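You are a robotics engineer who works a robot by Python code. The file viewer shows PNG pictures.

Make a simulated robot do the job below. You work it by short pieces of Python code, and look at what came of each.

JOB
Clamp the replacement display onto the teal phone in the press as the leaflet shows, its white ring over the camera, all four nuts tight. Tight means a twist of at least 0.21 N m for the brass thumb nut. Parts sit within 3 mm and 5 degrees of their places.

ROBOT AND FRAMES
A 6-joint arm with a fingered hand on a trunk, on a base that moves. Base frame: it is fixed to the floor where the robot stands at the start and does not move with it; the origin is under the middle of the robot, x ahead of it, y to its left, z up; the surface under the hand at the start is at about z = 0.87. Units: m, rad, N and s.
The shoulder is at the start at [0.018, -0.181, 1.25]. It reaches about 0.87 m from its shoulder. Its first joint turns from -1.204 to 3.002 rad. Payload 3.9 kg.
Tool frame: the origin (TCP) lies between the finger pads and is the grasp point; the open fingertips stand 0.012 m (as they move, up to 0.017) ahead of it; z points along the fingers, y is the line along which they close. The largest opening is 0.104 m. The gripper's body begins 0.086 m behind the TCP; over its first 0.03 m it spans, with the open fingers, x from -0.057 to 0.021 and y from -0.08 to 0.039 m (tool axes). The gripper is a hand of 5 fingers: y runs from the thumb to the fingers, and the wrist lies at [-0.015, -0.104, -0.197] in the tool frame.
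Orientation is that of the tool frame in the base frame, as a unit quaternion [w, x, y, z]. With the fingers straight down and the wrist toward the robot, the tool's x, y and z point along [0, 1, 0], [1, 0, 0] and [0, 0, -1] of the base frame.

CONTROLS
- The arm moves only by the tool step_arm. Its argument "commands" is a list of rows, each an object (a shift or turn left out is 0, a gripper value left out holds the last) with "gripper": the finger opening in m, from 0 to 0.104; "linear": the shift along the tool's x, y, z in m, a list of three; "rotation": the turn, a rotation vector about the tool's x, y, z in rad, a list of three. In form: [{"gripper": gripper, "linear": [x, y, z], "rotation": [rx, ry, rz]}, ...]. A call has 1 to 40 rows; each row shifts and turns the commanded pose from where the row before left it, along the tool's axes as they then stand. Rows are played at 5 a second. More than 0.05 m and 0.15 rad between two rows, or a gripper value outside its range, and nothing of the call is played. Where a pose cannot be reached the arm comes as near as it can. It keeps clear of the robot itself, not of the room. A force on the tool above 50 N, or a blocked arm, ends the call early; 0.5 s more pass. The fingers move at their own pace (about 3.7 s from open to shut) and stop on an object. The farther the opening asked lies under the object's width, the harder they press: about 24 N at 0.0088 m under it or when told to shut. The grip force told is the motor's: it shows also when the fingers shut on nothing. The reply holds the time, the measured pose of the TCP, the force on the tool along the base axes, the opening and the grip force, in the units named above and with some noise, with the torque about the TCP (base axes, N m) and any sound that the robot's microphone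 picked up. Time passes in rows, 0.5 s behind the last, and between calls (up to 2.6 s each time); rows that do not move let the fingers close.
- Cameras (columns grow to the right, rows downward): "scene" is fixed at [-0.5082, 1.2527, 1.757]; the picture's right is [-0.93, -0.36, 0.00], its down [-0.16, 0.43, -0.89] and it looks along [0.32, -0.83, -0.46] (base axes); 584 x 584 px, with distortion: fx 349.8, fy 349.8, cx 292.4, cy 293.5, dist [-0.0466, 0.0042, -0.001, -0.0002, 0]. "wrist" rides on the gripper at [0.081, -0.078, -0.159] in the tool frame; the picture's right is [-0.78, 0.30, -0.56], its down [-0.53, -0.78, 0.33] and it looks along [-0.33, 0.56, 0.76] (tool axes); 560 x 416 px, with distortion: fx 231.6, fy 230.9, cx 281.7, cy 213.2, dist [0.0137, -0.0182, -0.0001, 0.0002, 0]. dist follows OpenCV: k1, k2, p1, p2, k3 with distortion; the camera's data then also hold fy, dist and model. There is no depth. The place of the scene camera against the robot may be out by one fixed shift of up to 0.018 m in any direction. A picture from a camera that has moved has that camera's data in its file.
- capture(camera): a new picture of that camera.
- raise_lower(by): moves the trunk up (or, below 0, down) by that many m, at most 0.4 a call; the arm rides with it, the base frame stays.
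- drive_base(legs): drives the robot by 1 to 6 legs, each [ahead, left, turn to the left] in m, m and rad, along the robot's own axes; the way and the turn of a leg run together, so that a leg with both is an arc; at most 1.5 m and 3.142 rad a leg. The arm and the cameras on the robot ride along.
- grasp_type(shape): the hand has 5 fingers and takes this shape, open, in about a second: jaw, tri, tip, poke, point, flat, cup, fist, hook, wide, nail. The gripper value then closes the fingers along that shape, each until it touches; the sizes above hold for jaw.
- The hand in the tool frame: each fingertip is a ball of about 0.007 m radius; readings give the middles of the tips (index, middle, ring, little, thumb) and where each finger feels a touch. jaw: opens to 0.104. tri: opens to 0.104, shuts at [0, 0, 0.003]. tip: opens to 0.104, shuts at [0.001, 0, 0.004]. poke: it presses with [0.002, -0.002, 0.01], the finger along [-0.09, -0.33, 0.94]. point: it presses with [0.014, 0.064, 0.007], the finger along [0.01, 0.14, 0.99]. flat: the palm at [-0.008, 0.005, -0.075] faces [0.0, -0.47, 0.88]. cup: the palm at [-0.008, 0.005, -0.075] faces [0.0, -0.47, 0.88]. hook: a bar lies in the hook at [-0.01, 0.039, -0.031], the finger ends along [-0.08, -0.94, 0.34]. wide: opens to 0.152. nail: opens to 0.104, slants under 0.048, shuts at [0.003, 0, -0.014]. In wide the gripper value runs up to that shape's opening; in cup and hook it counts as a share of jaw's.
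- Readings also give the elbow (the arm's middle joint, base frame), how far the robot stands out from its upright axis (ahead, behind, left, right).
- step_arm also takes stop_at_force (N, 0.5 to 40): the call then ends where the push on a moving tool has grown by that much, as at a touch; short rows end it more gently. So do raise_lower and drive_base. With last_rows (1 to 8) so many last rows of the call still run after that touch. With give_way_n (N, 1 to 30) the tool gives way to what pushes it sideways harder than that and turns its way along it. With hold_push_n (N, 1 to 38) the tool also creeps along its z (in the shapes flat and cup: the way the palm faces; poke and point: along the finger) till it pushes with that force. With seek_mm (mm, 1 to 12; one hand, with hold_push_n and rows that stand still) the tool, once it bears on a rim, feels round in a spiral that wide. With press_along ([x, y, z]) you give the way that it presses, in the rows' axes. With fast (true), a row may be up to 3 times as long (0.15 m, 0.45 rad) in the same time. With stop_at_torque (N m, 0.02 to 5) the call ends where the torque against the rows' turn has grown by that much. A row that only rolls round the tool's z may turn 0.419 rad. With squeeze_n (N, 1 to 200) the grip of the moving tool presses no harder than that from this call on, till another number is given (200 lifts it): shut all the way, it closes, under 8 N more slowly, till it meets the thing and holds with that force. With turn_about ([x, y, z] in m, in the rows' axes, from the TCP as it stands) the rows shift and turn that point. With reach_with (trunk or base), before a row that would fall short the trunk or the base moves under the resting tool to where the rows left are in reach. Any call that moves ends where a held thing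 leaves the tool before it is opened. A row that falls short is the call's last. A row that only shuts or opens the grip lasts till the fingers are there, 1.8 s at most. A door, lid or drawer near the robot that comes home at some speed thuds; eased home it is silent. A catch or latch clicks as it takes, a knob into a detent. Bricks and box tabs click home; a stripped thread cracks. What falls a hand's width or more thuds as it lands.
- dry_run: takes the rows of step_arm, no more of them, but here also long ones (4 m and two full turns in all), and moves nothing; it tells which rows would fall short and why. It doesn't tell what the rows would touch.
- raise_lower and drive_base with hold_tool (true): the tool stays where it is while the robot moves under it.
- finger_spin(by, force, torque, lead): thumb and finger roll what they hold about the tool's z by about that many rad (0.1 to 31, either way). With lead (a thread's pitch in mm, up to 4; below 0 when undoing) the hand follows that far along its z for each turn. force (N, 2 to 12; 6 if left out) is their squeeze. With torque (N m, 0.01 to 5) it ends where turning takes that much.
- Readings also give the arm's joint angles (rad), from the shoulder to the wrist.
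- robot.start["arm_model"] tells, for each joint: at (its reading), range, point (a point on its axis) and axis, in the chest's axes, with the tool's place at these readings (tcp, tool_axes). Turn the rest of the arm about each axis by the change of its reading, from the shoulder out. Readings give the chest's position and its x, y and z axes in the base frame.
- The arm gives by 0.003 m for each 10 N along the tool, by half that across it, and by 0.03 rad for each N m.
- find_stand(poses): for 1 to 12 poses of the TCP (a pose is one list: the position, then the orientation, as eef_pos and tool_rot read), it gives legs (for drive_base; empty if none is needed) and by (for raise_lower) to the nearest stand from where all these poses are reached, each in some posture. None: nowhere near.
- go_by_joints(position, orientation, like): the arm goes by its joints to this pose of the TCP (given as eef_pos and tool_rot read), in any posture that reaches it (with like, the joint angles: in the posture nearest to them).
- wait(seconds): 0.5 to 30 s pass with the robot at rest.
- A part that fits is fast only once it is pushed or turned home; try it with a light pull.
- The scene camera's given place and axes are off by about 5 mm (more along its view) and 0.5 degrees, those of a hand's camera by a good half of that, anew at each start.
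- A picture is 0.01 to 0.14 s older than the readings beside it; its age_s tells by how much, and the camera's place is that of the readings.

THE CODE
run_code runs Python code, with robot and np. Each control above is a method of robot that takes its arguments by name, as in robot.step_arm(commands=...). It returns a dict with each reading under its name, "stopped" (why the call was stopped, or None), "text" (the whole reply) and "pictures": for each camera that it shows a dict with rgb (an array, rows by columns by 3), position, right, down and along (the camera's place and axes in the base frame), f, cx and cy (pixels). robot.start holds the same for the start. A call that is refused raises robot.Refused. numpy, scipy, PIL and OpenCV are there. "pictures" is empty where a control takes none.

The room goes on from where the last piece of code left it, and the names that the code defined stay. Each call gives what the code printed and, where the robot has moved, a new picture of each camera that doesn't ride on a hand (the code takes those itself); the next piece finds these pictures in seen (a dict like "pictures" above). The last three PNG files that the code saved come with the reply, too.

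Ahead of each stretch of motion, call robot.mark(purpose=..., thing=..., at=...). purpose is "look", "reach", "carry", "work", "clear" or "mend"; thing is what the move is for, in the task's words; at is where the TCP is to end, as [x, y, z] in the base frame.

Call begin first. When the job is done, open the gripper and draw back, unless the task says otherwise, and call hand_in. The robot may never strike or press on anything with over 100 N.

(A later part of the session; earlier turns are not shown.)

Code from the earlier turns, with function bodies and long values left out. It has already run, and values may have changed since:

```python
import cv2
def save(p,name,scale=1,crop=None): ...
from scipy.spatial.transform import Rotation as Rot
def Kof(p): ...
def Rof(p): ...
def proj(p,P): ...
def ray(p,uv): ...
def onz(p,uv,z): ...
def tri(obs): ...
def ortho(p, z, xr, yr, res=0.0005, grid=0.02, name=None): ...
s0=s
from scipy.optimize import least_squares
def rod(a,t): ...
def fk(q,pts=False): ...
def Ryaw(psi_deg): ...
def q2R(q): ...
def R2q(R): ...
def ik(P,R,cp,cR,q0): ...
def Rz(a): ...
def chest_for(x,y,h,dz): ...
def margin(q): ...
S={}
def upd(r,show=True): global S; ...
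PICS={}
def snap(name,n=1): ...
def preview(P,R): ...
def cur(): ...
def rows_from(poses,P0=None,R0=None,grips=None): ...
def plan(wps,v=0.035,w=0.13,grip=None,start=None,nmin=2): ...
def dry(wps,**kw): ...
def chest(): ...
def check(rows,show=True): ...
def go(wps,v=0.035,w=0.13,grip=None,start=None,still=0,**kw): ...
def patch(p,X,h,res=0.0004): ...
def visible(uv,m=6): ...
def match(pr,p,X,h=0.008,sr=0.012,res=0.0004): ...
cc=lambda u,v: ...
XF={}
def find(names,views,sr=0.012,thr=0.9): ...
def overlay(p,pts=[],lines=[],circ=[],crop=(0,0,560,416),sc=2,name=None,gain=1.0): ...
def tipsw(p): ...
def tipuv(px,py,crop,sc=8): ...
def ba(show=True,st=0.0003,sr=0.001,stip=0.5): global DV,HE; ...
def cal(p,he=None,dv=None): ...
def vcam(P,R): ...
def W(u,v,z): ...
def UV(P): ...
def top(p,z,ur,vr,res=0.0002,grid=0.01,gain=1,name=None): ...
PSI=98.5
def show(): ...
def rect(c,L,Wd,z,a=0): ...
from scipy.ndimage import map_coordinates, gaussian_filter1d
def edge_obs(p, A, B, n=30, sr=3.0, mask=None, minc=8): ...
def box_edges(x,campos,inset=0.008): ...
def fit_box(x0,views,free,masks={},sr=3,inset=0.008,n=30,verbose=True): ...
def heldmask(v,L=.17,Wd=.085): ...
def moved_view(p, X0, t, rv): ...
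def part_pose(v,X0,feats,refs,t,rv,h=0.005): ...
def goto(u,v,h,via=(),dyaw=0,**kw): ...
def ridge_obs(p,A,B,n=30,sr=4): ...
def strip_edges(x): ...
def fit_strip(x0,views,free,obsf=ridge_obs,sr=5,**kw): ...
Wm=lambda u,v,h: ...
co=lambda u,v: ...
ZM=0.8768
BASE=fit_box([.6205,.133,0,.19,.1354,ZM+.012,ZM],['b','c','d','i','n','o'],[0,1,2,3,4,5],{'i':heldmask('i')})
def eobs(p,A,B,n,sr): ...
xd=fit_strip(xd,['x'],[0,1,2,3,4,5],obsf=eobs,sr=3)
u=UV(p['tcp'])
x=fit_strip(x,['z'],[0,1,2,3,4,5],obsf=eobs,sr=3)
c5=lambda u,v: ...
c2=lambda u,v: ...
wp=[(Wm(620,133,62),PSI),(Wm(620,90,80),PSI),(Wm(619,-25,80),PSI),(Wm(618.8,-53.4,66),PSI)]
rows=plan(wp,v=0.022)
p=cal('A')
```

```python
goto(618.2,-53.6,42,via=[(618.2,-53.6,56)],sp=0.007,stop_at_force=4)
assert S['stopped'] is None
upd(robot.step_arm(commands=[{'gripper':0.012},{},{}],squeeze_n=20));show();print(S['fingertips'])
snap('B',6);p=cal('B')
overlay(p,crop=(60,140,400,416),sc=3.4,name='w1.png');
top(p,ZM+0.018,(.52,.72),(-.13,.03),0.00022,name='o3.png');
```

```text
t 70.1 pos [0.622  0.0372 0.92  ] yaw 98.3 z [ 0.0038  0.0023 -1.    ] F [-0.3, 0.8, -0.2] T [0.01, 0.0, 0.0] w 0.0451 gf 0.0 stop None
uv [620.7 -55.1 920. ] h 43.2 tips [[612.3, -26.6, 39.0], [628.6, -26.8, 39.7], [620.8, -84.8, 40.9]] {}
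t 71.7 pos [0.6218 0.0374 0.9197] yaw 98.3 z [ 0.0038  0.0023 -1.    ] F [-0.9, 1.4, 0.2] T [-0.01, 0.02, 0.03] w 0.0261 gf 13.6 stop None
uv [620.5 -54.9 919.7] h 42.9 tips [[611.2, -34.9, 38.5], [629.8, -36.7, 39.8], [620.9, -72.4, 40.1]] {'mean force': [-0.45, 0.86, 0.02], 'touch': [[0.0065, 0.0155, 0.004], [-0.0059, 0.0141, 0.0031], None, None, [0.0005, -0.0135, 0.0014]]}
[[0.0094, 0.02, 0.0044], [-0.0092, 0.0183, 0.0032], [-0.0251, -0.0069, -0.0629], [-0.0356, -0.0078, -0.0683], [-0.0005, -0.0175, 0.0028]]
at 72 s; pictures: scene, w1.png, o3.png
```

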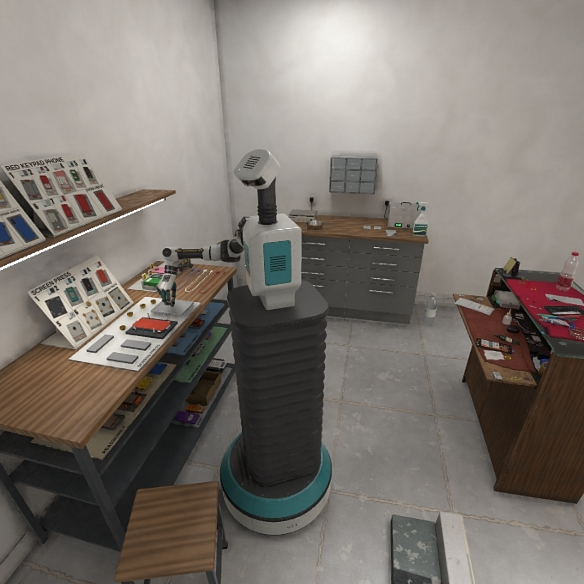

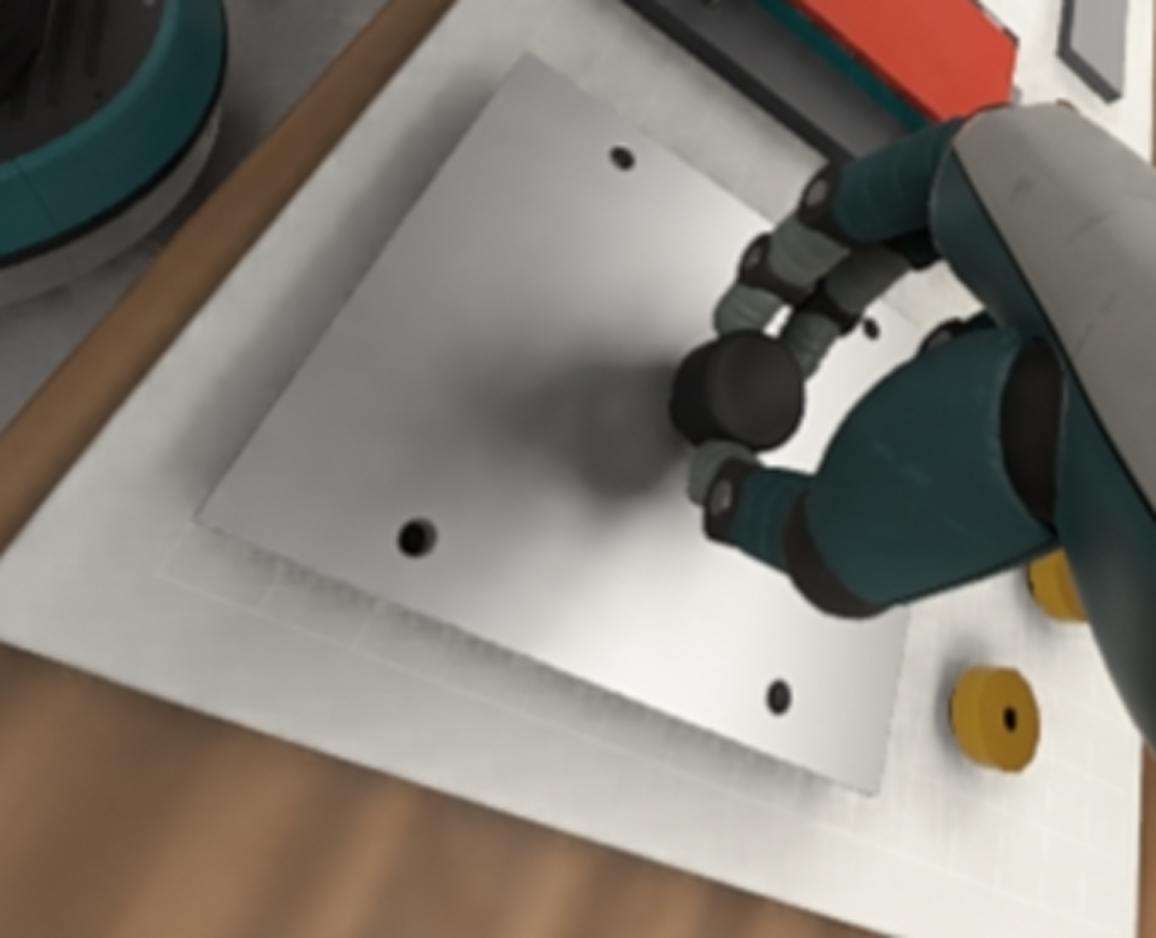

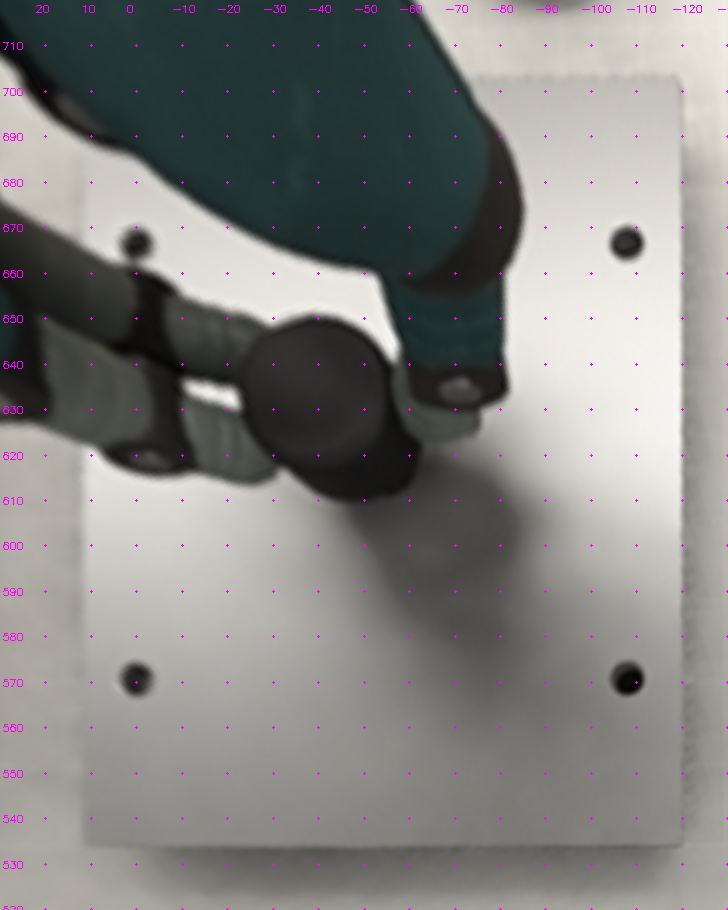

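```python
HOLES=np.array([[1,1],[1,-1],[-1,1],[-1,-1]])*[.04785,.054]
def blob(p,X,r=0.00365,res=0.0001):
    # centre of a round dark hole on a level face, by its rim
    X=np.array(X,float);g=p['rgb'].astype(float).mean(2)
    I=patch(p,X,0.009,0.0003).mean(2);yy,xx=np.mgrid[-18:19,-18:19];T=(np.hypot(xx,yy)*0.0003>r).astype(np.float32)
    C=cv2.matchTemplate(I,cv2.GaussianBlur(T,(0,0),2),cv2.TM_CCOEFF_NORMED);i,j=np.unravel_index(C.argmax(),C.shape);X=X+[(i-12)*.0003,(j-12)*.0003,0]
    for it in range(2):
        pts=[];rr=np.arange(r*0.5,r*1.6,res)
        for a in np.linspace(0,2*np.pi,36,endpoint=False):
            d=np.array([np.cos(a),np.sin(a),0]);uv=proj(p,X+np.outer(rr,d));pr=gaussian_filter1d(map_coordinates(g,[uv[:,1],uv[:,0]],order=3),3,order=1,mode='nearest')
            pts.append((X+rr[pr.argmax()]*d)[:2])
        pts=np.array(pts);o=least_squares(lambda y:(np.linalg.norm(pts-y[:2],axis=1)-y[2])*1e3,[X[0],X[1],r],loss='cauchy',f_scale=0.2,x_scale=1e-3);X[:2]=o.x[:2]
    return X,o.x[2],C.max()
def plate_pose(v,dh=-0.0249,off=(-.002,.0009)):
    p=cal(v);u=UV(p['tcp']);z=u[2]+dh;ob=[];hs=[]
    for hq in HOLES:
        X,r,c=blob(p,W(u[0]+off[0]+hq[0],u[1]+off[1]+hq[1],z));print('  hole',np.round(UV(X)[:2]*1e3,1),round(r*1e3,2),round(float(c),2))
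        if c>0.6:ob.append(proj(p,X)[0]);hs.append(hq)
    ob=np.array(ob);hs=np.array(hs);L=W(hs[:,0],hs[:,1],0.)
    for free in([0,1,5],[0,1,2,3,4,5]):
        x=np.array([u[0],u[1],z,0,0,0])
        def f(y):
            x[free]=y;return (proj(p,W(*x[:3])+Rot.from_rotvec(W(*x[3:])).apply(L))-ob).ravel()
        o=least_squares(f,x[free],x_scale=1e-3);f(o.x)
        print('plate',np.round((x[:3]-[0,0,ZM])*1e3,1),np.round(np.degrees(x[3:]),2),np.round(o.fun,2))
    return x
plate_pose('B')
robot.mark(purpose='carry',thing='top plate of the press',at=Wm(622,132,59.5).tolist())
goto(622,132.1,88,via=[(620.5,-54.9,66),(620.8,-35,94),(622,110,96),(622,132.1,92)],sp=0.018,still=3)
snap('C',8);p=cal('C');plate_pose('C')
def platemask(v):
    p=cal(v);u=UV(p['tcp']);return [proj(p,rect((u[0]-.002,u[1]+.001),.166,.128,u[2]-.029))]
bi=fit_box(BASE,['C'],[0,1,2],{'C':platemask('C')})
overlay(p,lines=[np.linspace(a,b,10) for a,b in box_edges(bi,p['position'])],crop=(60,140,400,416),sc=3.4,name='w1.png');
```

```text
hole [666.4   0.1] 3.31 0.87
  hole [ 666.6 -107.8] 3.59 0.99
  hole [570.6   0. ] 3.4 0.98
  hole [ 570.8 -107.9] 3.61 0.98
plate [618.6 -53.9  18. ] [0.   0.   0.06] [ 0.02 -0.1  -0.06 -0.02  0.11  0.01 -0.04  0.07]
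plate [618.6 -53.9  18. ] [-0.14 -0.01  0.04] [-0.04 -0.06  0.01  0.01  0.06  0.04 -0.03 -0.  ]
t 75.2 pos [0.5964 0.2214 0.9649] yaw 98.3 z [ 0.004   0.0003 -1.    ] F [-0.7, 0.4, -4.7] T [0.0, -0.03, 0.0] w 0.0213 gf 19.8 stop None
uv [622.6 130.8 964.9] h 88.1 tips [[613.1, 150.1, 83.6], [632.1, 147.5, 85.1], [623.0, 113.3, 85.3]] {'mean force': [-0.21, 0.0, -4.92], 'touch': [[0.0082, 0.0148, 0.0041], [-0.0063, 0.0128, 0.005], None, None, [0.0015, -0.0141, 0.0028]]}
  hole [666.6 185.8] 2.87 0.51
  hole [668.1  79.1] 3.58 0.99
  hole [571.2 184.9] 3.37 0.91
  hole [572.9  77.8] 3.61 0.99
plate [619.8 132.3  63.2] [0.   0.   0.85] [ 0.31  0.19  0.23 -0.58 -0.22  0.15]
plate [620.1 132.5  62.2] [-0.33  0.06  0.8 ] [-0.  0.  0.  0.  0.  0.]
u 620.1 v 132.1 a 0.08 L 189.7 W 135.3 ht 11.4 hb 0.0 [('C', 1, 30, 0.01), ('C', 3, 29, -0.0)]
at 75 s; pictures: scene, w1.png
```

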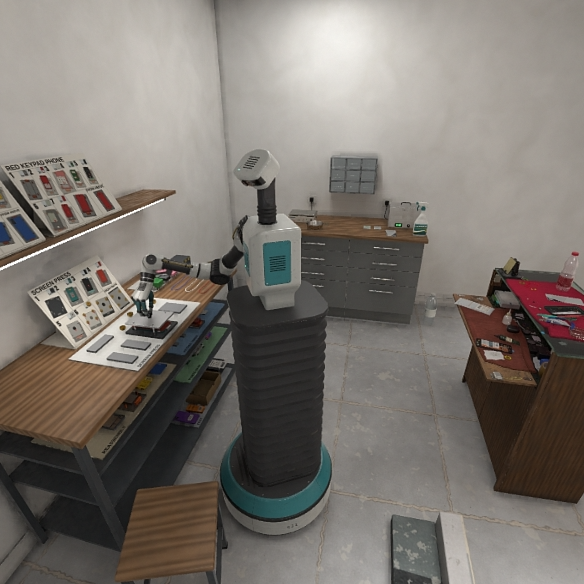

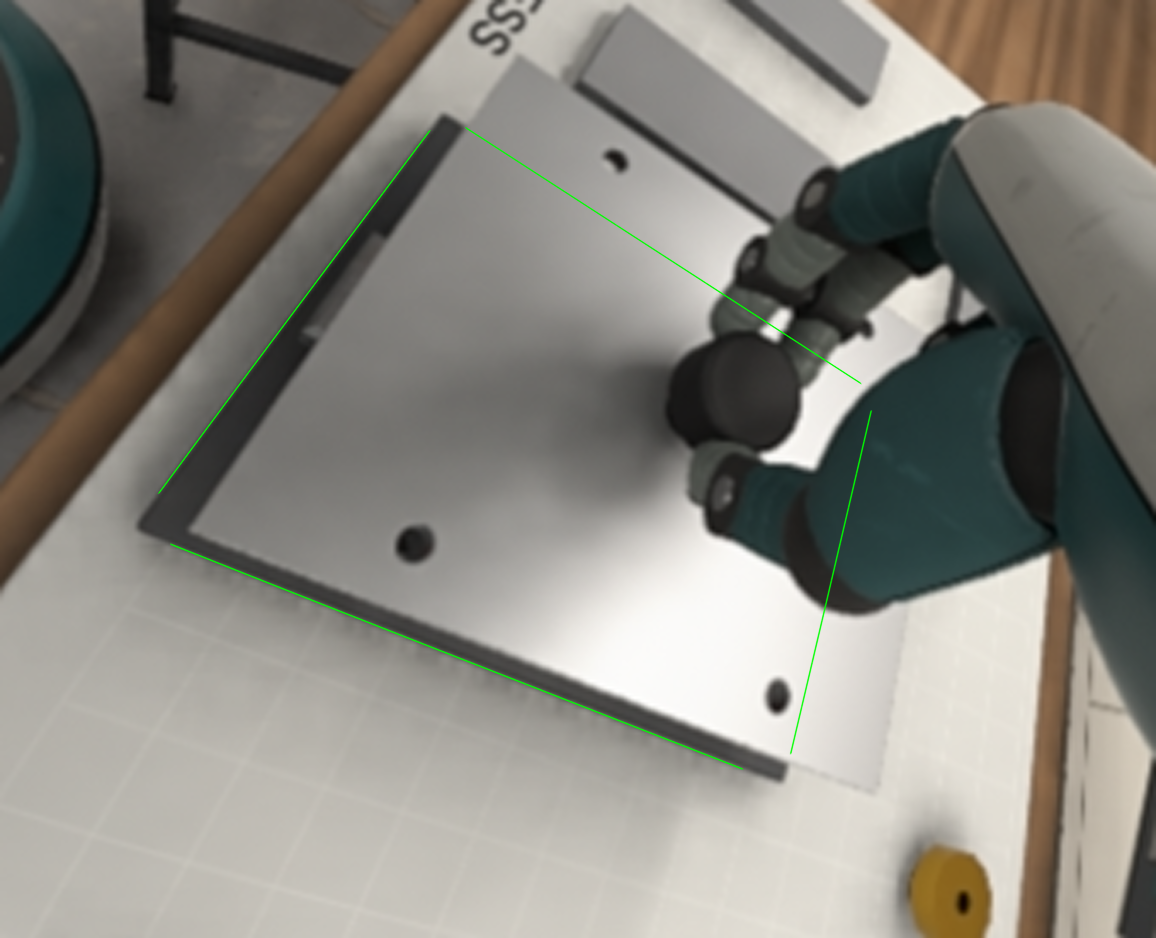

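```python
bi=fit_box(BASE,['m'],[0,1,2],{'m':heldmask('m')})
goto(622.4,130.3,84,dyaw=-0.75,sp=0.003,stop_at_force=4,still=1)
snap('D',8);p=cal('D');plate_pose('D',-.0259,(-.0025,.0017))
bi=fit_box(BASE,['D'],[0,1,2],{'D':platemask('D')})
overlay(p,crop=(60,140,400,416),sc=3.4,name='w1.png');
```

```text
u 619.8 v 133.1 a 0.11 L 189.7 W 135.3 ht 11.4 hb 0.0 [('m', 0, 4, 0.68), ('m', 1, 30, -0.01), ('m', 2, 16, -0.07), ('m', 3, 30, 0.01)]
t 76.2 pos [0.5945 0.2217 0.962 ] yaw 97.7 z [ 0.0019  0.0021 -1.    ] F [0.1, -0.3, -5.2] T [0.01, 0.0, 0.0] w 0.0213 gf 20.5 stop None
uv [620.7 131.4 962. ] h 85.2 tips [[611.4, 150.7, 80.7], [630.4, 148.0, 82.3], [621.0, 113.9, 82.4]] {'touch': [[0.0079, 0.0146, 0.004], [-0.0051, 0.0131, 0.0047], None, None, [0.0013, -0.0128, 0.0028]]}
  hole [666.4 185.8] 2.92 0.5
  hole [666.9  78.9] 3.54 0.99
  hole [571.  185.9] 3.37 0.91
  hole [571.6  78.5] 3.64 0.99
plate [619.1 132.6  59.3] [0.   0.   0.31] [ 0.28  0.17  0.15 -0.43 -0.18  0.08]
plate [619.3 132.8  58.5] [-0.17  0.06  0.29] [ 0. -0. -0.  0.  0.  0.]
u 619.3 v 132.9 a 0.07 L 189.7 W 135.3 ht 11.4 hb 0.0 [('D', 1, 30, 0.0), ('D', 3, 28, 0.01)]
at 76 s; pictures: scene, w1.png
```

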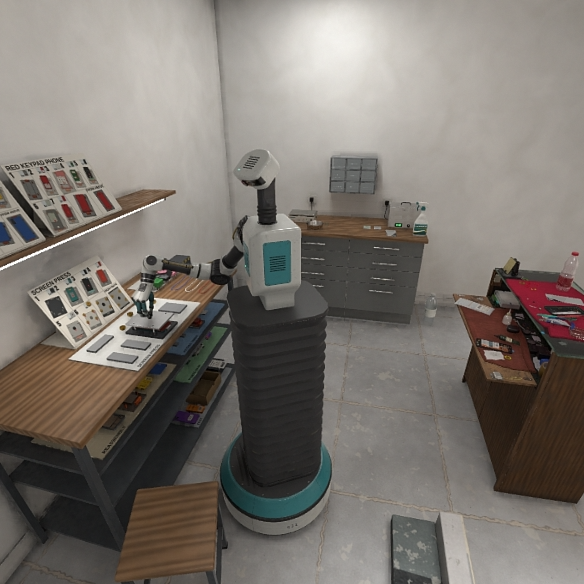

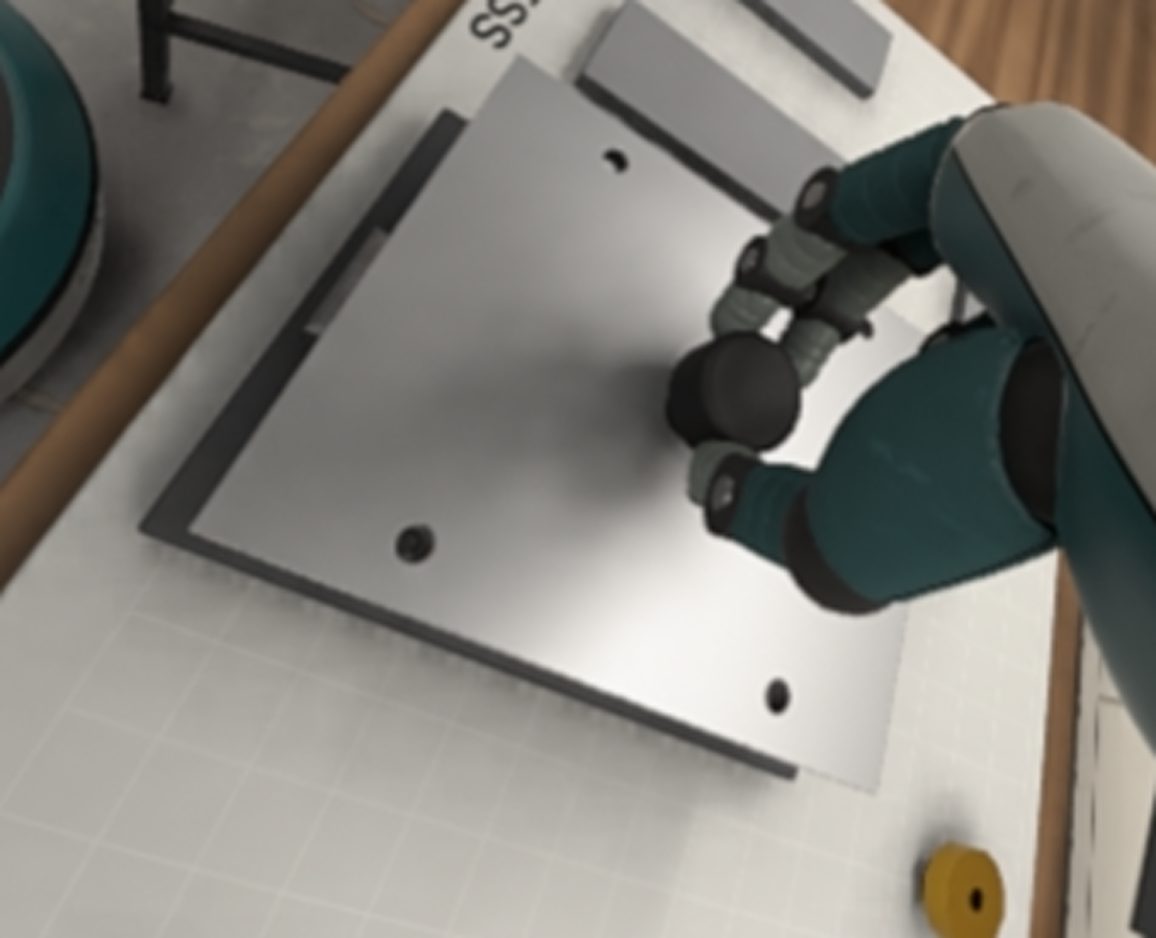

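```python
goto(620.6,131.3,58,dyaw=-0.15,via=[(620.6,131.3,83)],sp=0.003,stop_at_force=5,still=1)
snap('E',8);p=cal('E')
bi=fit_box(BASE,['E'],[0,1,2],{'E':platemask('E')})
overlay(p,crop=(60,140,400,416),sc=3.4,name='w1.png');
```

```text
t 79.1 pos [0.5953 0.2228 0.937 ] yaw 97.7 z [ 0.0019  0.0021 -1.    ] F [0.2, -0.8, -1.8] T [0.06, 0.0, -0.02] w 0.0209 gf 19.6 stop stopped in row 12: the force on the tool changed by as much as was asked; the commanded pose now lies on the row's line, as far along as the tool got
uv [621.7 132.4 937. ] h 60.2 tips [[612.4, 151.7, 55.7], [632.1, 148.6, 57.6], [621.9, 114.9, 57.4]] {'touch': [[0.0067, 0.0155, 0.0039], [-0.0063, 0.0146, 0.0052], None, None, [-0.0006, -0.0134, 0.0028]]}
u 619.6 v 132.7 a 0.07 L 189.7 W 135.3 ht 11.4 hb 0.0 [('E', 1, 30, -0.0), ('E', 3, 28, 0.0)]
at 79 s; pictures: scene, w1.png
```

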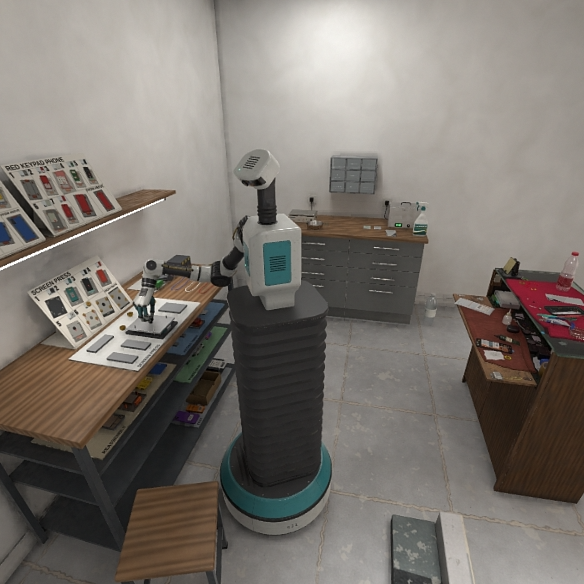

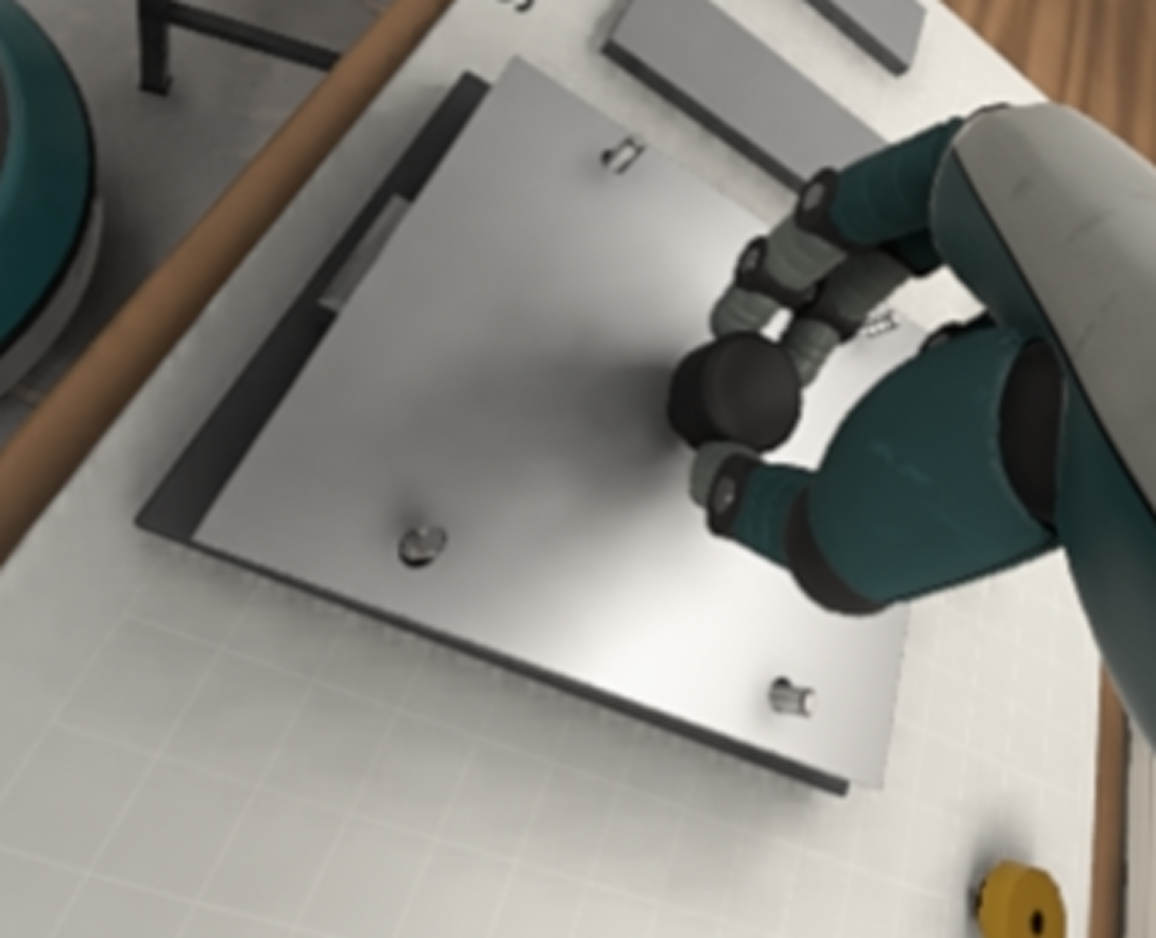

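```python
NUT={k:UV(XF[k])*1e3-[0,0,ZM*1e3] for k in('n1','n2','n3','n4')};print(NUT)
def circ3(u,v,h,r): 
    t=np.linspace(0,2*np.pi,50);return W((u+r*np.cos(t))/1e3,(v+r*np.sin(t))/1e3,ZM+h/1e3)
def nutlines(u,v,h,r=14.2,t=10,rc=8): return [circ3(u,v,h,r),circ3(u,v,h-t,r),circ3(u,v,h-16.3,rc),circ3(u,v,h,2.7)]
ims=[]
for v,k in(('o','n1'),('v','n1'),('d','n1'),('o','n2'),('B','n4'),('n','n1')):
    p=cal(v);c=proj(p,Wm(*(NUT[k]-[0,0,6])))[0].round().astype(int);c=np.maximum(c,24)
    ims.append(overlay(p,lines=nutlines(*NUT[k]),crop=(c[0]-24,c[1]-24,c[0]+24,c[1]+24),sc=8,gain=1.2))
save(np.vstack([np.hstack(ims[:3]),np.hstack(ims[3:])]),'n.png')
STUD={'fl':(667.8,187),'fr':(667.8,79),'nl':(572.1,187),'nr':(572.1,79)}
cp,cR=chest()
for k,s_ in list(NUT.items())+list(STUD.items()):
    q=np.array(S['joint angles']);o=[]
    for a in(120,98.5,75,50,25,0):
        q,e=ik(Wm(s_[0],s_[1],16 if k[1].isdigit() else 55),Ryaw(a),cp,cR,q);o.append((round(margin(q),2) if e<1e-3 else -1,round(q[1],2)))
    print(k,np.array(o).T.tolist())
```

```text
{'n1': array([751.3712, 168.5406,  16.4912]), 'n2': array([792.5683,  52.4221,  16.4881]), 'n3': array([776.8505, -34.8933,  16.4836]), 'n4': array([748.964 , -86.8629,  16.4818])}
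n1 [[-1.0, -1.0, -1.0, -1.0, -1.0, -1.0], [0.36, 0.38, 0.37, 0.33, 0.24, 0.16]]
n2 [[-1.0, -1.0, -1.0, -1.0, 0.68, 0.69], [0.52, 0.54, 0.54, 0.51, 0.46, 0.38]]
n3 [[-1.0, -1.0, -1.0, -1.0, 0.78, 0.84], [0.64, 0.67, 0.67, 0.65, 0.62, 0.54]]
n4 [[-1.0, -1.0, -1.0, 0.27, -1.0, -1.0], [0.71, 0.75, 0.76, 0.74, 0.69, 0.6]]
fl [[0.31, 0.46, 0.64, 0.72, 0.6, 0.49], [0.35, 0.4, 0.39, 0.32, 0.2, 0.08]]
fr [[0.24, 0.45, 0.71, 0.85, 0.82, 0.7], [0.54, 0.62, 0.67, 0.64, 0.51, 0.37]]
nl [[0.22, 0.44, 0.61, 0.61, 0.5, 0.36], [0.41, 0.44, 0.41, 0.28, 0.1, -0.05]]
nr [[0.31, 0.63, 0.66, 0.54, 0.52, 0.57], [0.71, 0.81, 0.86, 0.76, 0.55, 0.33]]
at 79 s; pictures: n.png
```

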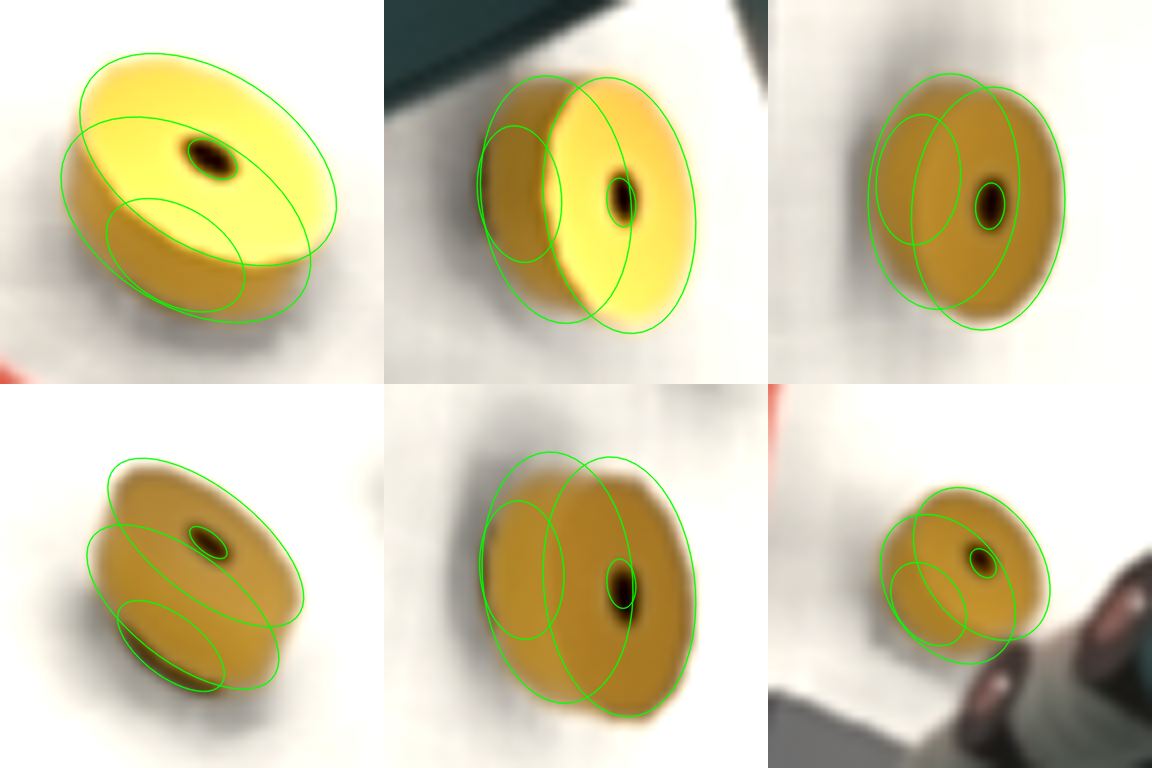

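```python
for k,s_ in list(NUT.items()):
    q=np.array([0.4,0.4,0,1.3,0.3,-1.2,0]);o=[]
    for a in(0,20,40,55,70,85,98):
        q,e=ik(Wm(s_[0],s_[1],15),Ryaw(a),cp,cR,q);o.append((a,round(margin(q),2) if e<1e-3 else -1,round(q[1],2),round(q[3],2),round(q[5],2)))
    print(k,np.array(o).T.tolist())
```

```text
n1 [[0.0, 20.0, 40.0, 55.0, 70.0, 85.0, 98.0], [0.57, 0.64, 0.71, 0.75, 0.46, -1.0, -1.0], [0.17, 0.23, 0.3, 0.35, 0.37, 0.38, 0.38], [0.9, 0.98, 0.96, 0.84, 0.5, 0.33, 0.34], [-1.0, -0.96, -0.98, -1.03, -1.07, -1.14, -1.23]]
n2 [[0.0, 20.0, 40.0, 55.0, 70.0, 85.0, 98.0], [0.68, 0.7, 0.45, -1.0, -1.0, -1.0, -1.0], [0.38, 0.44, 0.49, 0.52, 0.54, 0.54, 0.54], [0.72, 0.74, 0.49, 0.33, 0.35, 0.35, 0.35], [-0.87, -0.85, -0.86, -0.92, -1.03, -1.14, -1.23]]
n3 [[0.0, 20.0, 40.0, 55.0, 70.0, 85.0, 98.0], [0.84, 0.81, 0.52, -1.0, -1.0, -1.0, -1.0], [0.54, 0.6, 0.64, 0.66, 0.67, 0.67, 0.67], [0.87, 0.84, 0.56, 0.35, 0.36, 0.36, 0.36], [-0.89, -0.87, -0.92, -0.99, -1.1, -1.2, -1.29]]
n4 [[0.0, 20.0, 40.0, 55.0, 70.0, 85.0, 98.0], [1.01, 0.97, 0.75, -1.0, -1.0, -1.0, -1.0], [0.66, 0.73, 0.76, 0.75, 0.76, 0.76, 0.75], [1.05, 1.01, 0.79, 0.37, 0.37, 0.37, 0.37], [-0.91, -0.87, -0.96, -1.06, -1.16, -1.27, -1.36]]
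at 79 s; pictures: none, as the robot has not moved
```

```python
robot.mark(purpose='clear',thing='top plate of the press',at=Wm(660,143,90).tolist())
rows=[{'gripper':0.046}]+plan([(Wm(621.7,132.4,84),97.7),(Wm(660,143,90),82)],v=0.02)
upd(robot.step_arm(commands=rows));show()
robot.mark(purpose='reach',thing='first brass thumb nut',at=Wm(751.4,168.5,15).tolist())
upd(robot.grasp_type(shape='tip'));print(S['fingertips']);snap('F',6)
go([(Wm(735,164,72),54),(Wm(751.4,168.5,38),50)],v=0.015,grip=0.042,still=2);show();print(S['fingertips'])
snap('G',6)
save(PICS['F'],'w1.png',2.5,(0,36,460,416));save(PICS['G'],'w2.png',2.5,(0,36,460,416))
```

```text
t 81.7 pos [0.6306 0.2394 0.9669] yaw 82.2 z [ 0.0043  0.0037 -1.    ] F [-0.3, -0.1, -0.4] T [0.03, 0.01, 0.01] w 0.046 gf 0.0 stop None
uv [659.1 143.6 966.9] h 90.1 tips [[658.4, 174.6, 85.8], [675.9, 170.5, 86.0], [650.3, 113.1, 87.6]] {}
t 82.6 pos [0.6306 0.2393 0.9671] yaw 82.2 z [ 0.0063  0.0036 -1.    ] F [0.6, -0.2, -0.1] T [0.02, 0.02, 0.02] w 0.0993 gf 0.0 stop None
[[0.0, 0.0585, 0.0027], [-0.0088, -0.0039, -0.0448], [-0.0247, -0.0065, -0.0552], [-0.036, -0.0083, -0.0619], [0.0004, -0.0585, 0.0022]]
t 85.0 pos [0.7197 0.2773 0.9146] yaw 50.1 z [-0.002  -0.0056 -1.    ] F [0.0, -0.3, 0.5] T [-0.03, 0.0, 0.0] w 0.042 gf 0.0 stop None
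uv [752.8 167.9 914.6] h 37.8 tips [[773.7, 186.5, 33.6], [755.6, 159.0, 84.4], [731.0, 148.1, 34.8]] {'mean force': [0.35, 0.19, -0.25]}
[[0.0, 0.028, 0.004], [-0.0086, -0.0041, -0.0466], [-0.0251, -0.0079, -0.0549], [-0.0362, -0.0095, -0.0616], [-0.0003, -0.0294, 0.0032]]
at 85 s; pictures: scene, w1.png, w2.png
```

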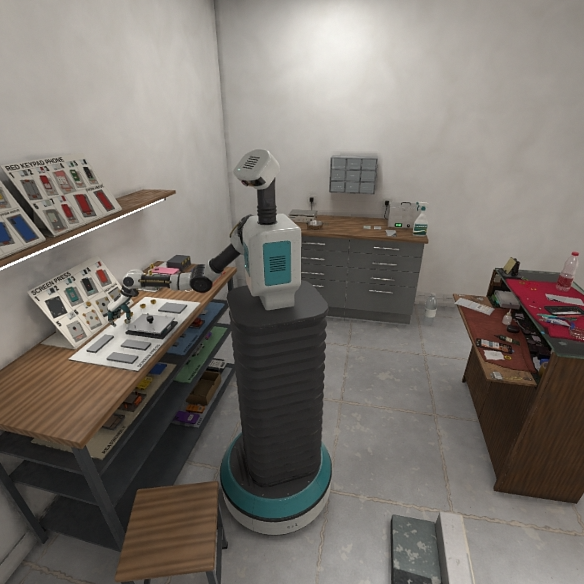

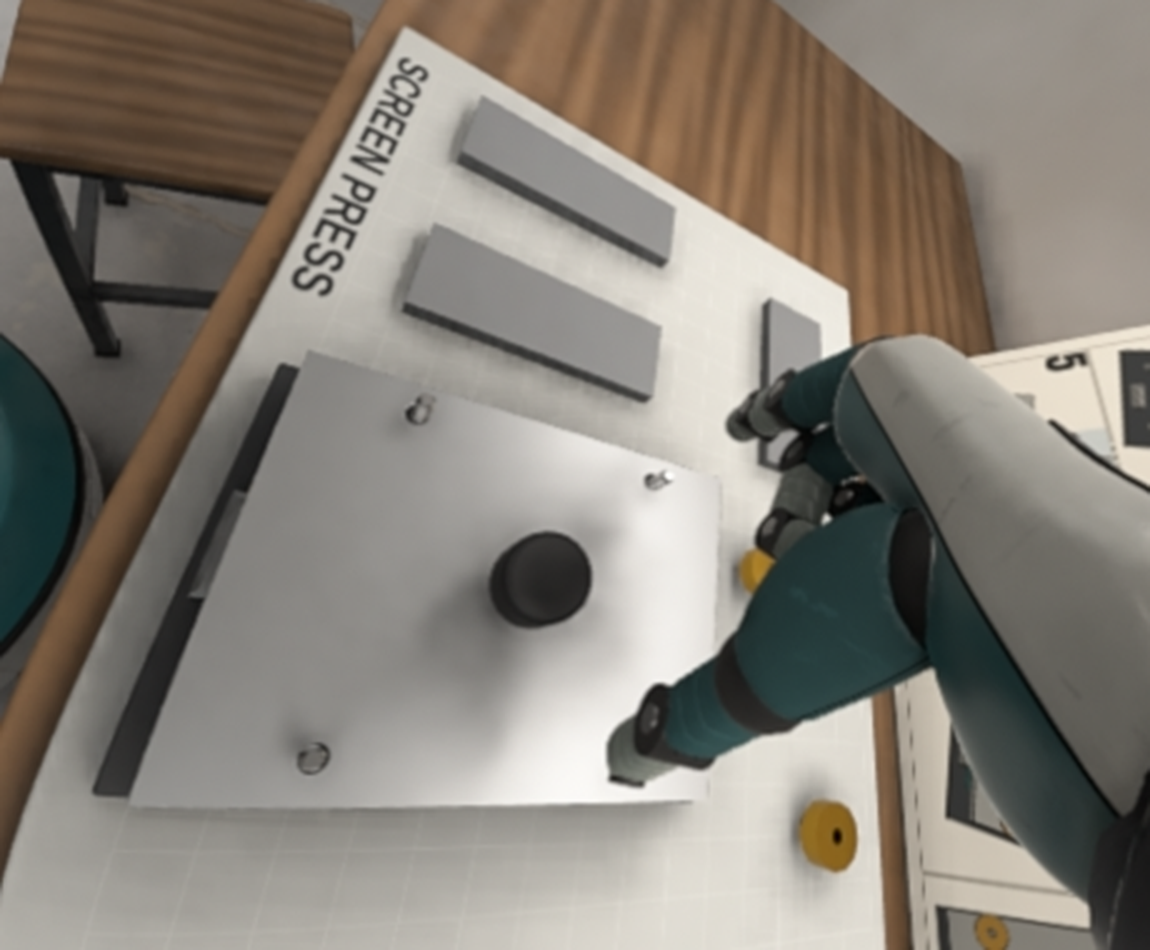

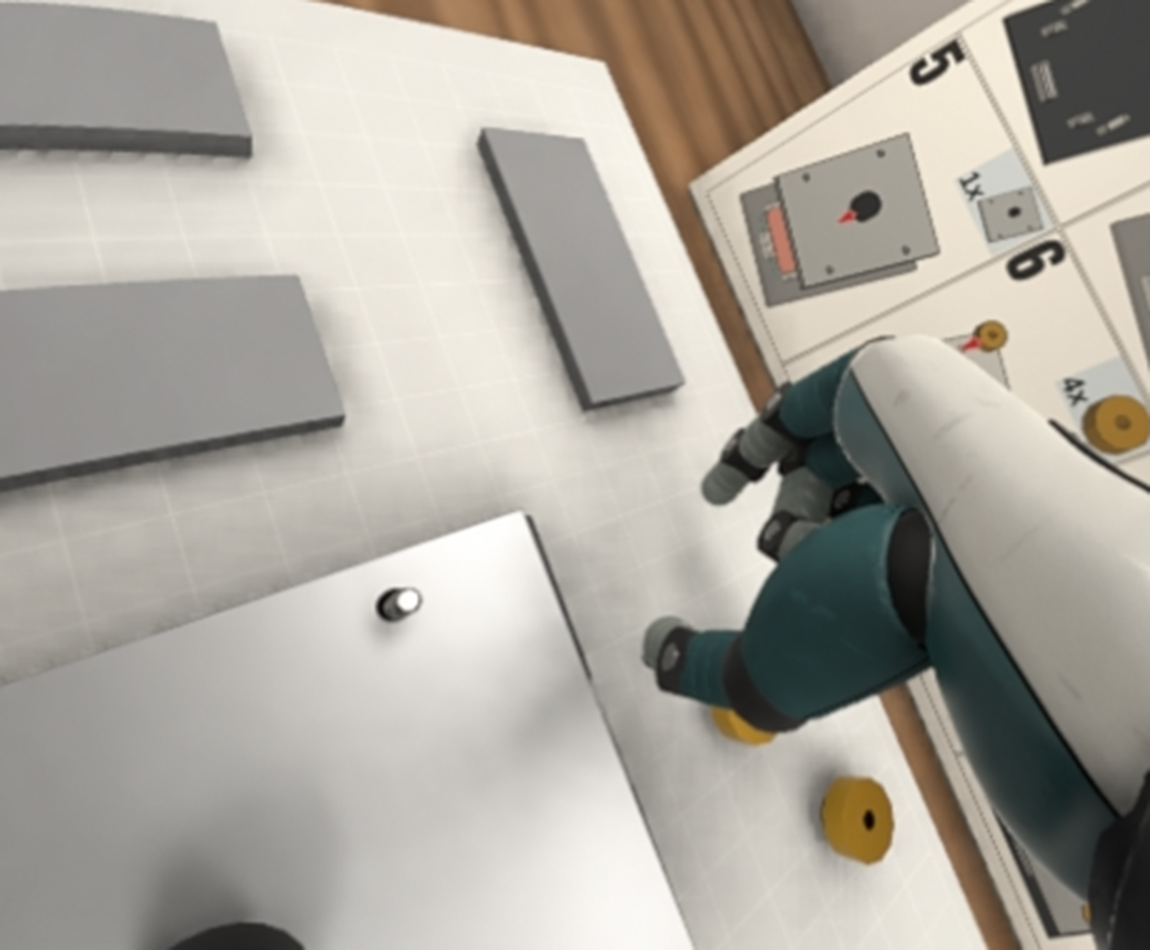

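```python
ims=[]
for v in ('E','F','G'):
    p=cal(v);L=[]
    for k in NUT:L+=nutlines(*NUT[k])[:1]
    ims.append(overlay(p,lines=L,crop=(220,150,420,416),sc=2.2))
save(np.hstack(ims),'n.png')
ss_=[robot.capture(camera='scene')['pictures']['scene']['rgb'].astype(float) for i in range(6)]
save(np.hstack([np.mean(ss_,0)[280:350,95:205],s0['rgb'][280:350,95:205]]),'s.png',6)
print(S['text'])
```

```text
time_s: 85.0
eef_pos: [0.7197, 0.2773, 0.9146]
tool_rot: [0.0, 0.341, 0.94, -0.003]
wrist_force: [0.0, -0.3, 0.5]
mean force: [0.35, 0.19, -0.25]
ft_torque: [-0.03, 0.0, 0.0]
gripper_width: 0.042
gripper_force: 0.0
shape: tip
fingertips: [[0.0, 0.028, 0.004], [-0.0086, -0.0041, -0.0466], [-0.0251, -0.0079, -0.0549], [-0.0362, -0.0095, -0.0616], [-0.0003, -0.0294, 0.0032]]
joint angles: [0.661, 0.349, 0.0, 0.997, 0.534, -1.093, -0.447]
elbow: [0.3566, 0.1103, 1.1247]
joints allow a turn about the tool's z of: [1.745, -0.349]
trunk travel left (down, up): [-0.454, 0.003]
robot x, y, heading: [0.0006, 0.2096, 0.663]
stands out: [0.663, 0.304, 0.286, 0.467]
chest position: [-0.0202, 0.1827, 1.3504]
chest axes: [[0.7873, 0.6166, -0.0016], [-0.6166, 0.7873, 0.003], [0.0031, -0.0014, 1.0]]
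at 85 s; pictures: n.png, s.png
```

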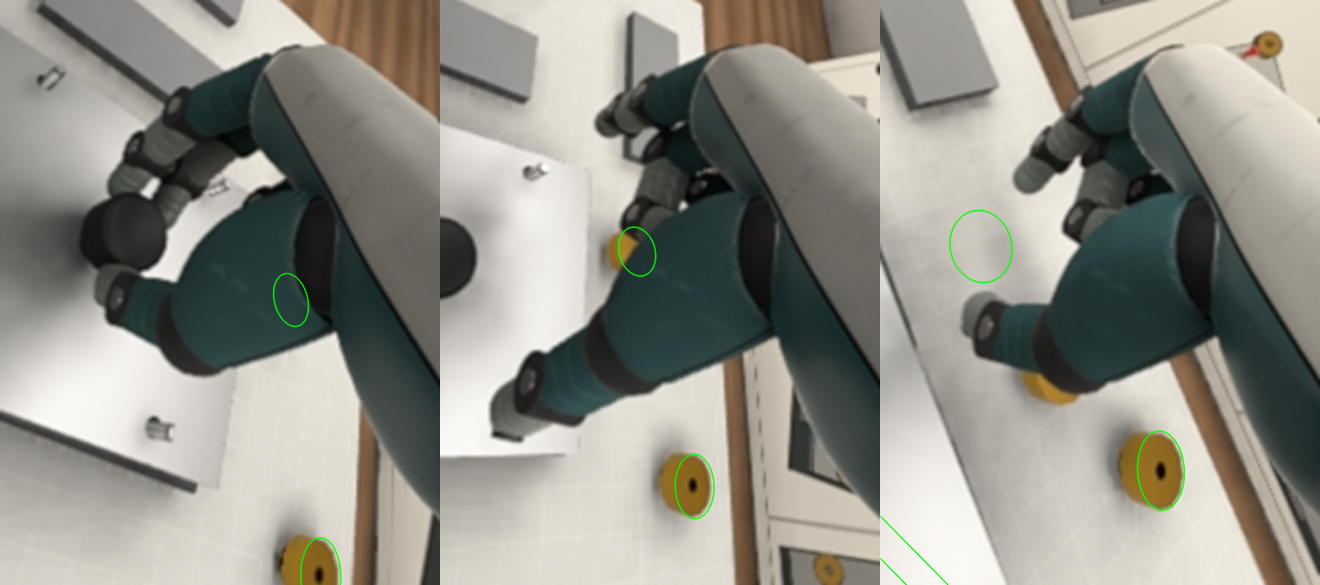

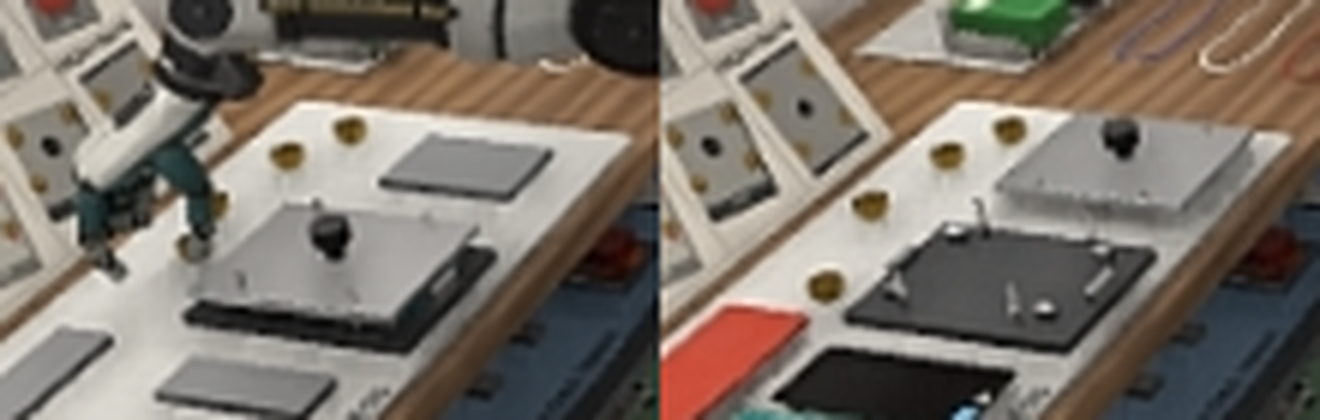

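```python
snap('G2',6);p=cal('G2')
print(UV(onz(p,(299,318),ZM+0.011))*1e3)
overlay(p,lines=nutlines(757,100,16.3,13.7),crop=(265,285,345,365),sc=10,name='n.png');
```

```text
[764.9483 110.0385 887.8   ]
at 85 s; pictures: n.png
```

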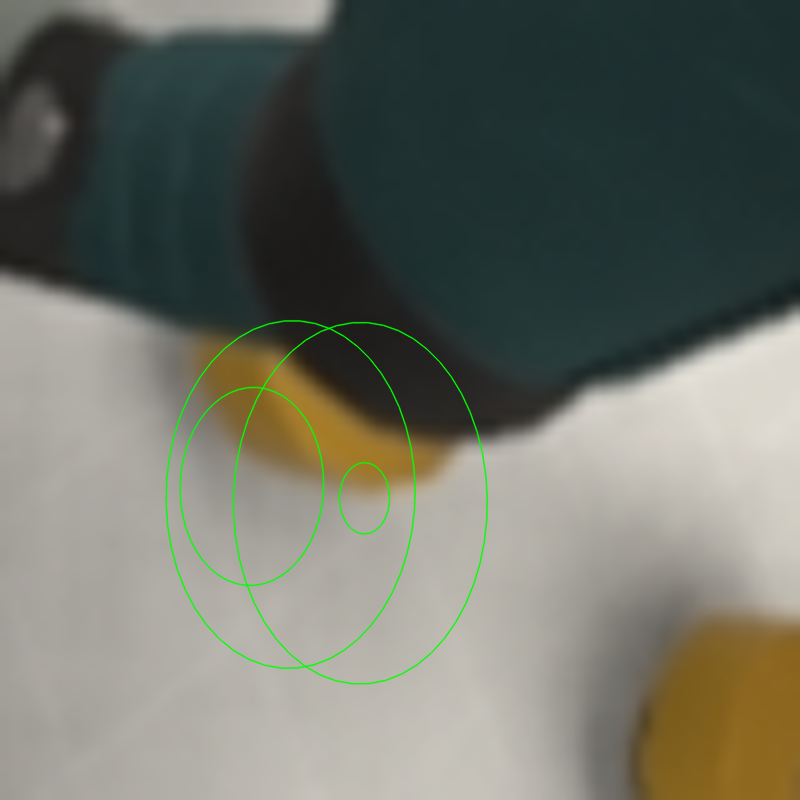

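```python
n_=UV(onz(p,(301.5,316.2),ZM+0.0163))*1e3;print(n_)
robot.mark(purpose='reach',thing='first brass thumb nut',at=Wm(n_[0],n_[1],15).tolist())
go([(Wm(n_[0],n_[1],37),45)],v=0.018,still=2);show()
def nuthole(v,u,vv,h):
    p=cal(v);X,r,c=blob(p,Wm(u,vv,h),r=0.0027);o=UV(X)[:2]*1e3
    print('nut hole',np.round(o,1),'r %.2f score %.2f'%(r*1e3,c),'rel tcp',np.round(o-UV(p['tcp'])[:2]*1e3,1),'tool',np.round(p['R'].T@(X-p['tcp'])*1e3,1));return o
snap('H',6);o=nuthole('H',n_[0],n_[1],16.3)
overlay(cal('H'),lines=nutlines(*o,16.3,13.7),crop=(220,200,340,320),sc=7,name='n.png');
```

```text
[764.5363 112.0024 893.1   ]
t 86.7 pos [0.7398 0.224  0.9134] yaw 45.0 z [-0.0018  0.0008 -1.    ] F [-0.5, 0.3, -1.1] T [-0.01, 0.0, 0.0] w 0.042 gf 0.1 stop None
uv [764.8 112.2 913.4] h 36.6 tips [[787.3, 128.8, 32.6], [766.7, 102.8, 83.2], [741.3, 94.5, 33.4]] {'mean force': [0.01, -0.03, -0.13]}
nut hole [766.4 111.9] r 3.12 score 0.94 rel tcp [ 1.6 -0.3] tool [-1.2  1.2 20.3]
at 87 s; pictures: scene, n.png
```

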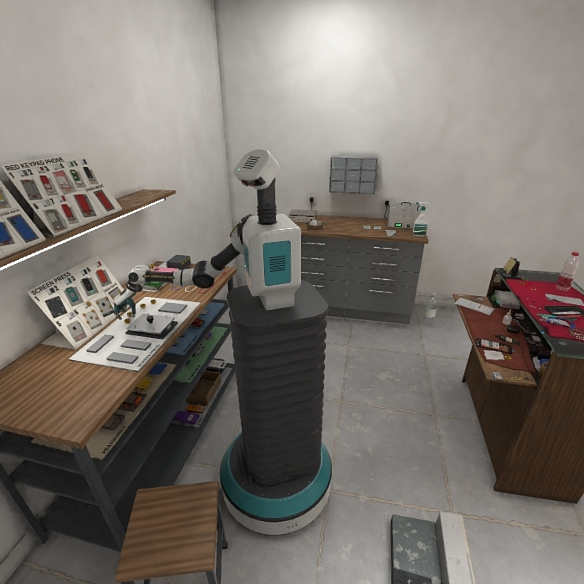

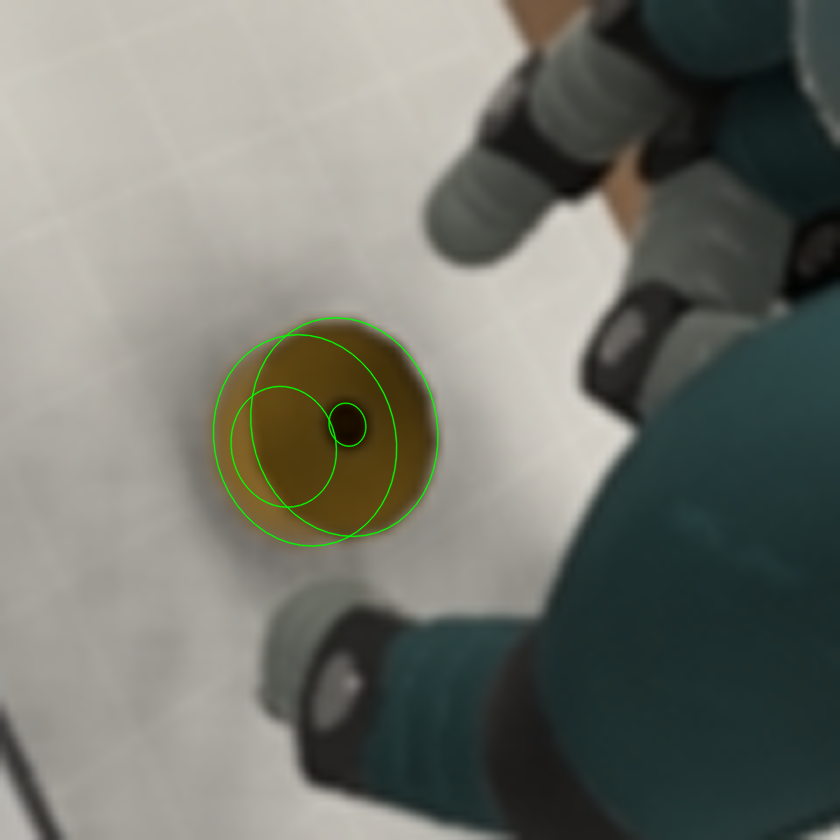

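```python
goto(766.3,111.9,15.5,via=[(766.3,111.9,29)],sp=0.006,stop_at_force=4,still=1)
snap('I',6);o=nuthole('I',766.4,111.9,16.3)
overlay(cal('I'),lines=nutlines(*o,16.3,13.7),crop=(220,200,340,320),sc=7,name='n.png');
```

```text
t 88.3 pos [0.7396 0.2241 0.8917] yaw 45.0 z [-0.0018  0.0008 -1.    ] F [-0.6, -0.1, -0.4] T [-0.01, 0.01, -0.04] w 0.042 gf 0.0 stop None
uv [764.6 112.3 891.7] h 14.9 tips [[787.1, 129.0, 10.9], [766.5, 102.9, 61.5], [741.1, 94.6, 11.7]] {}
nut hole [764.9 111.4] r 3.18 score 0.93 rel tcp [ 0.3 -1. ] tool [-0.9 -0.4 -1.4]
at 88 s; pictures: scene, n.png
```

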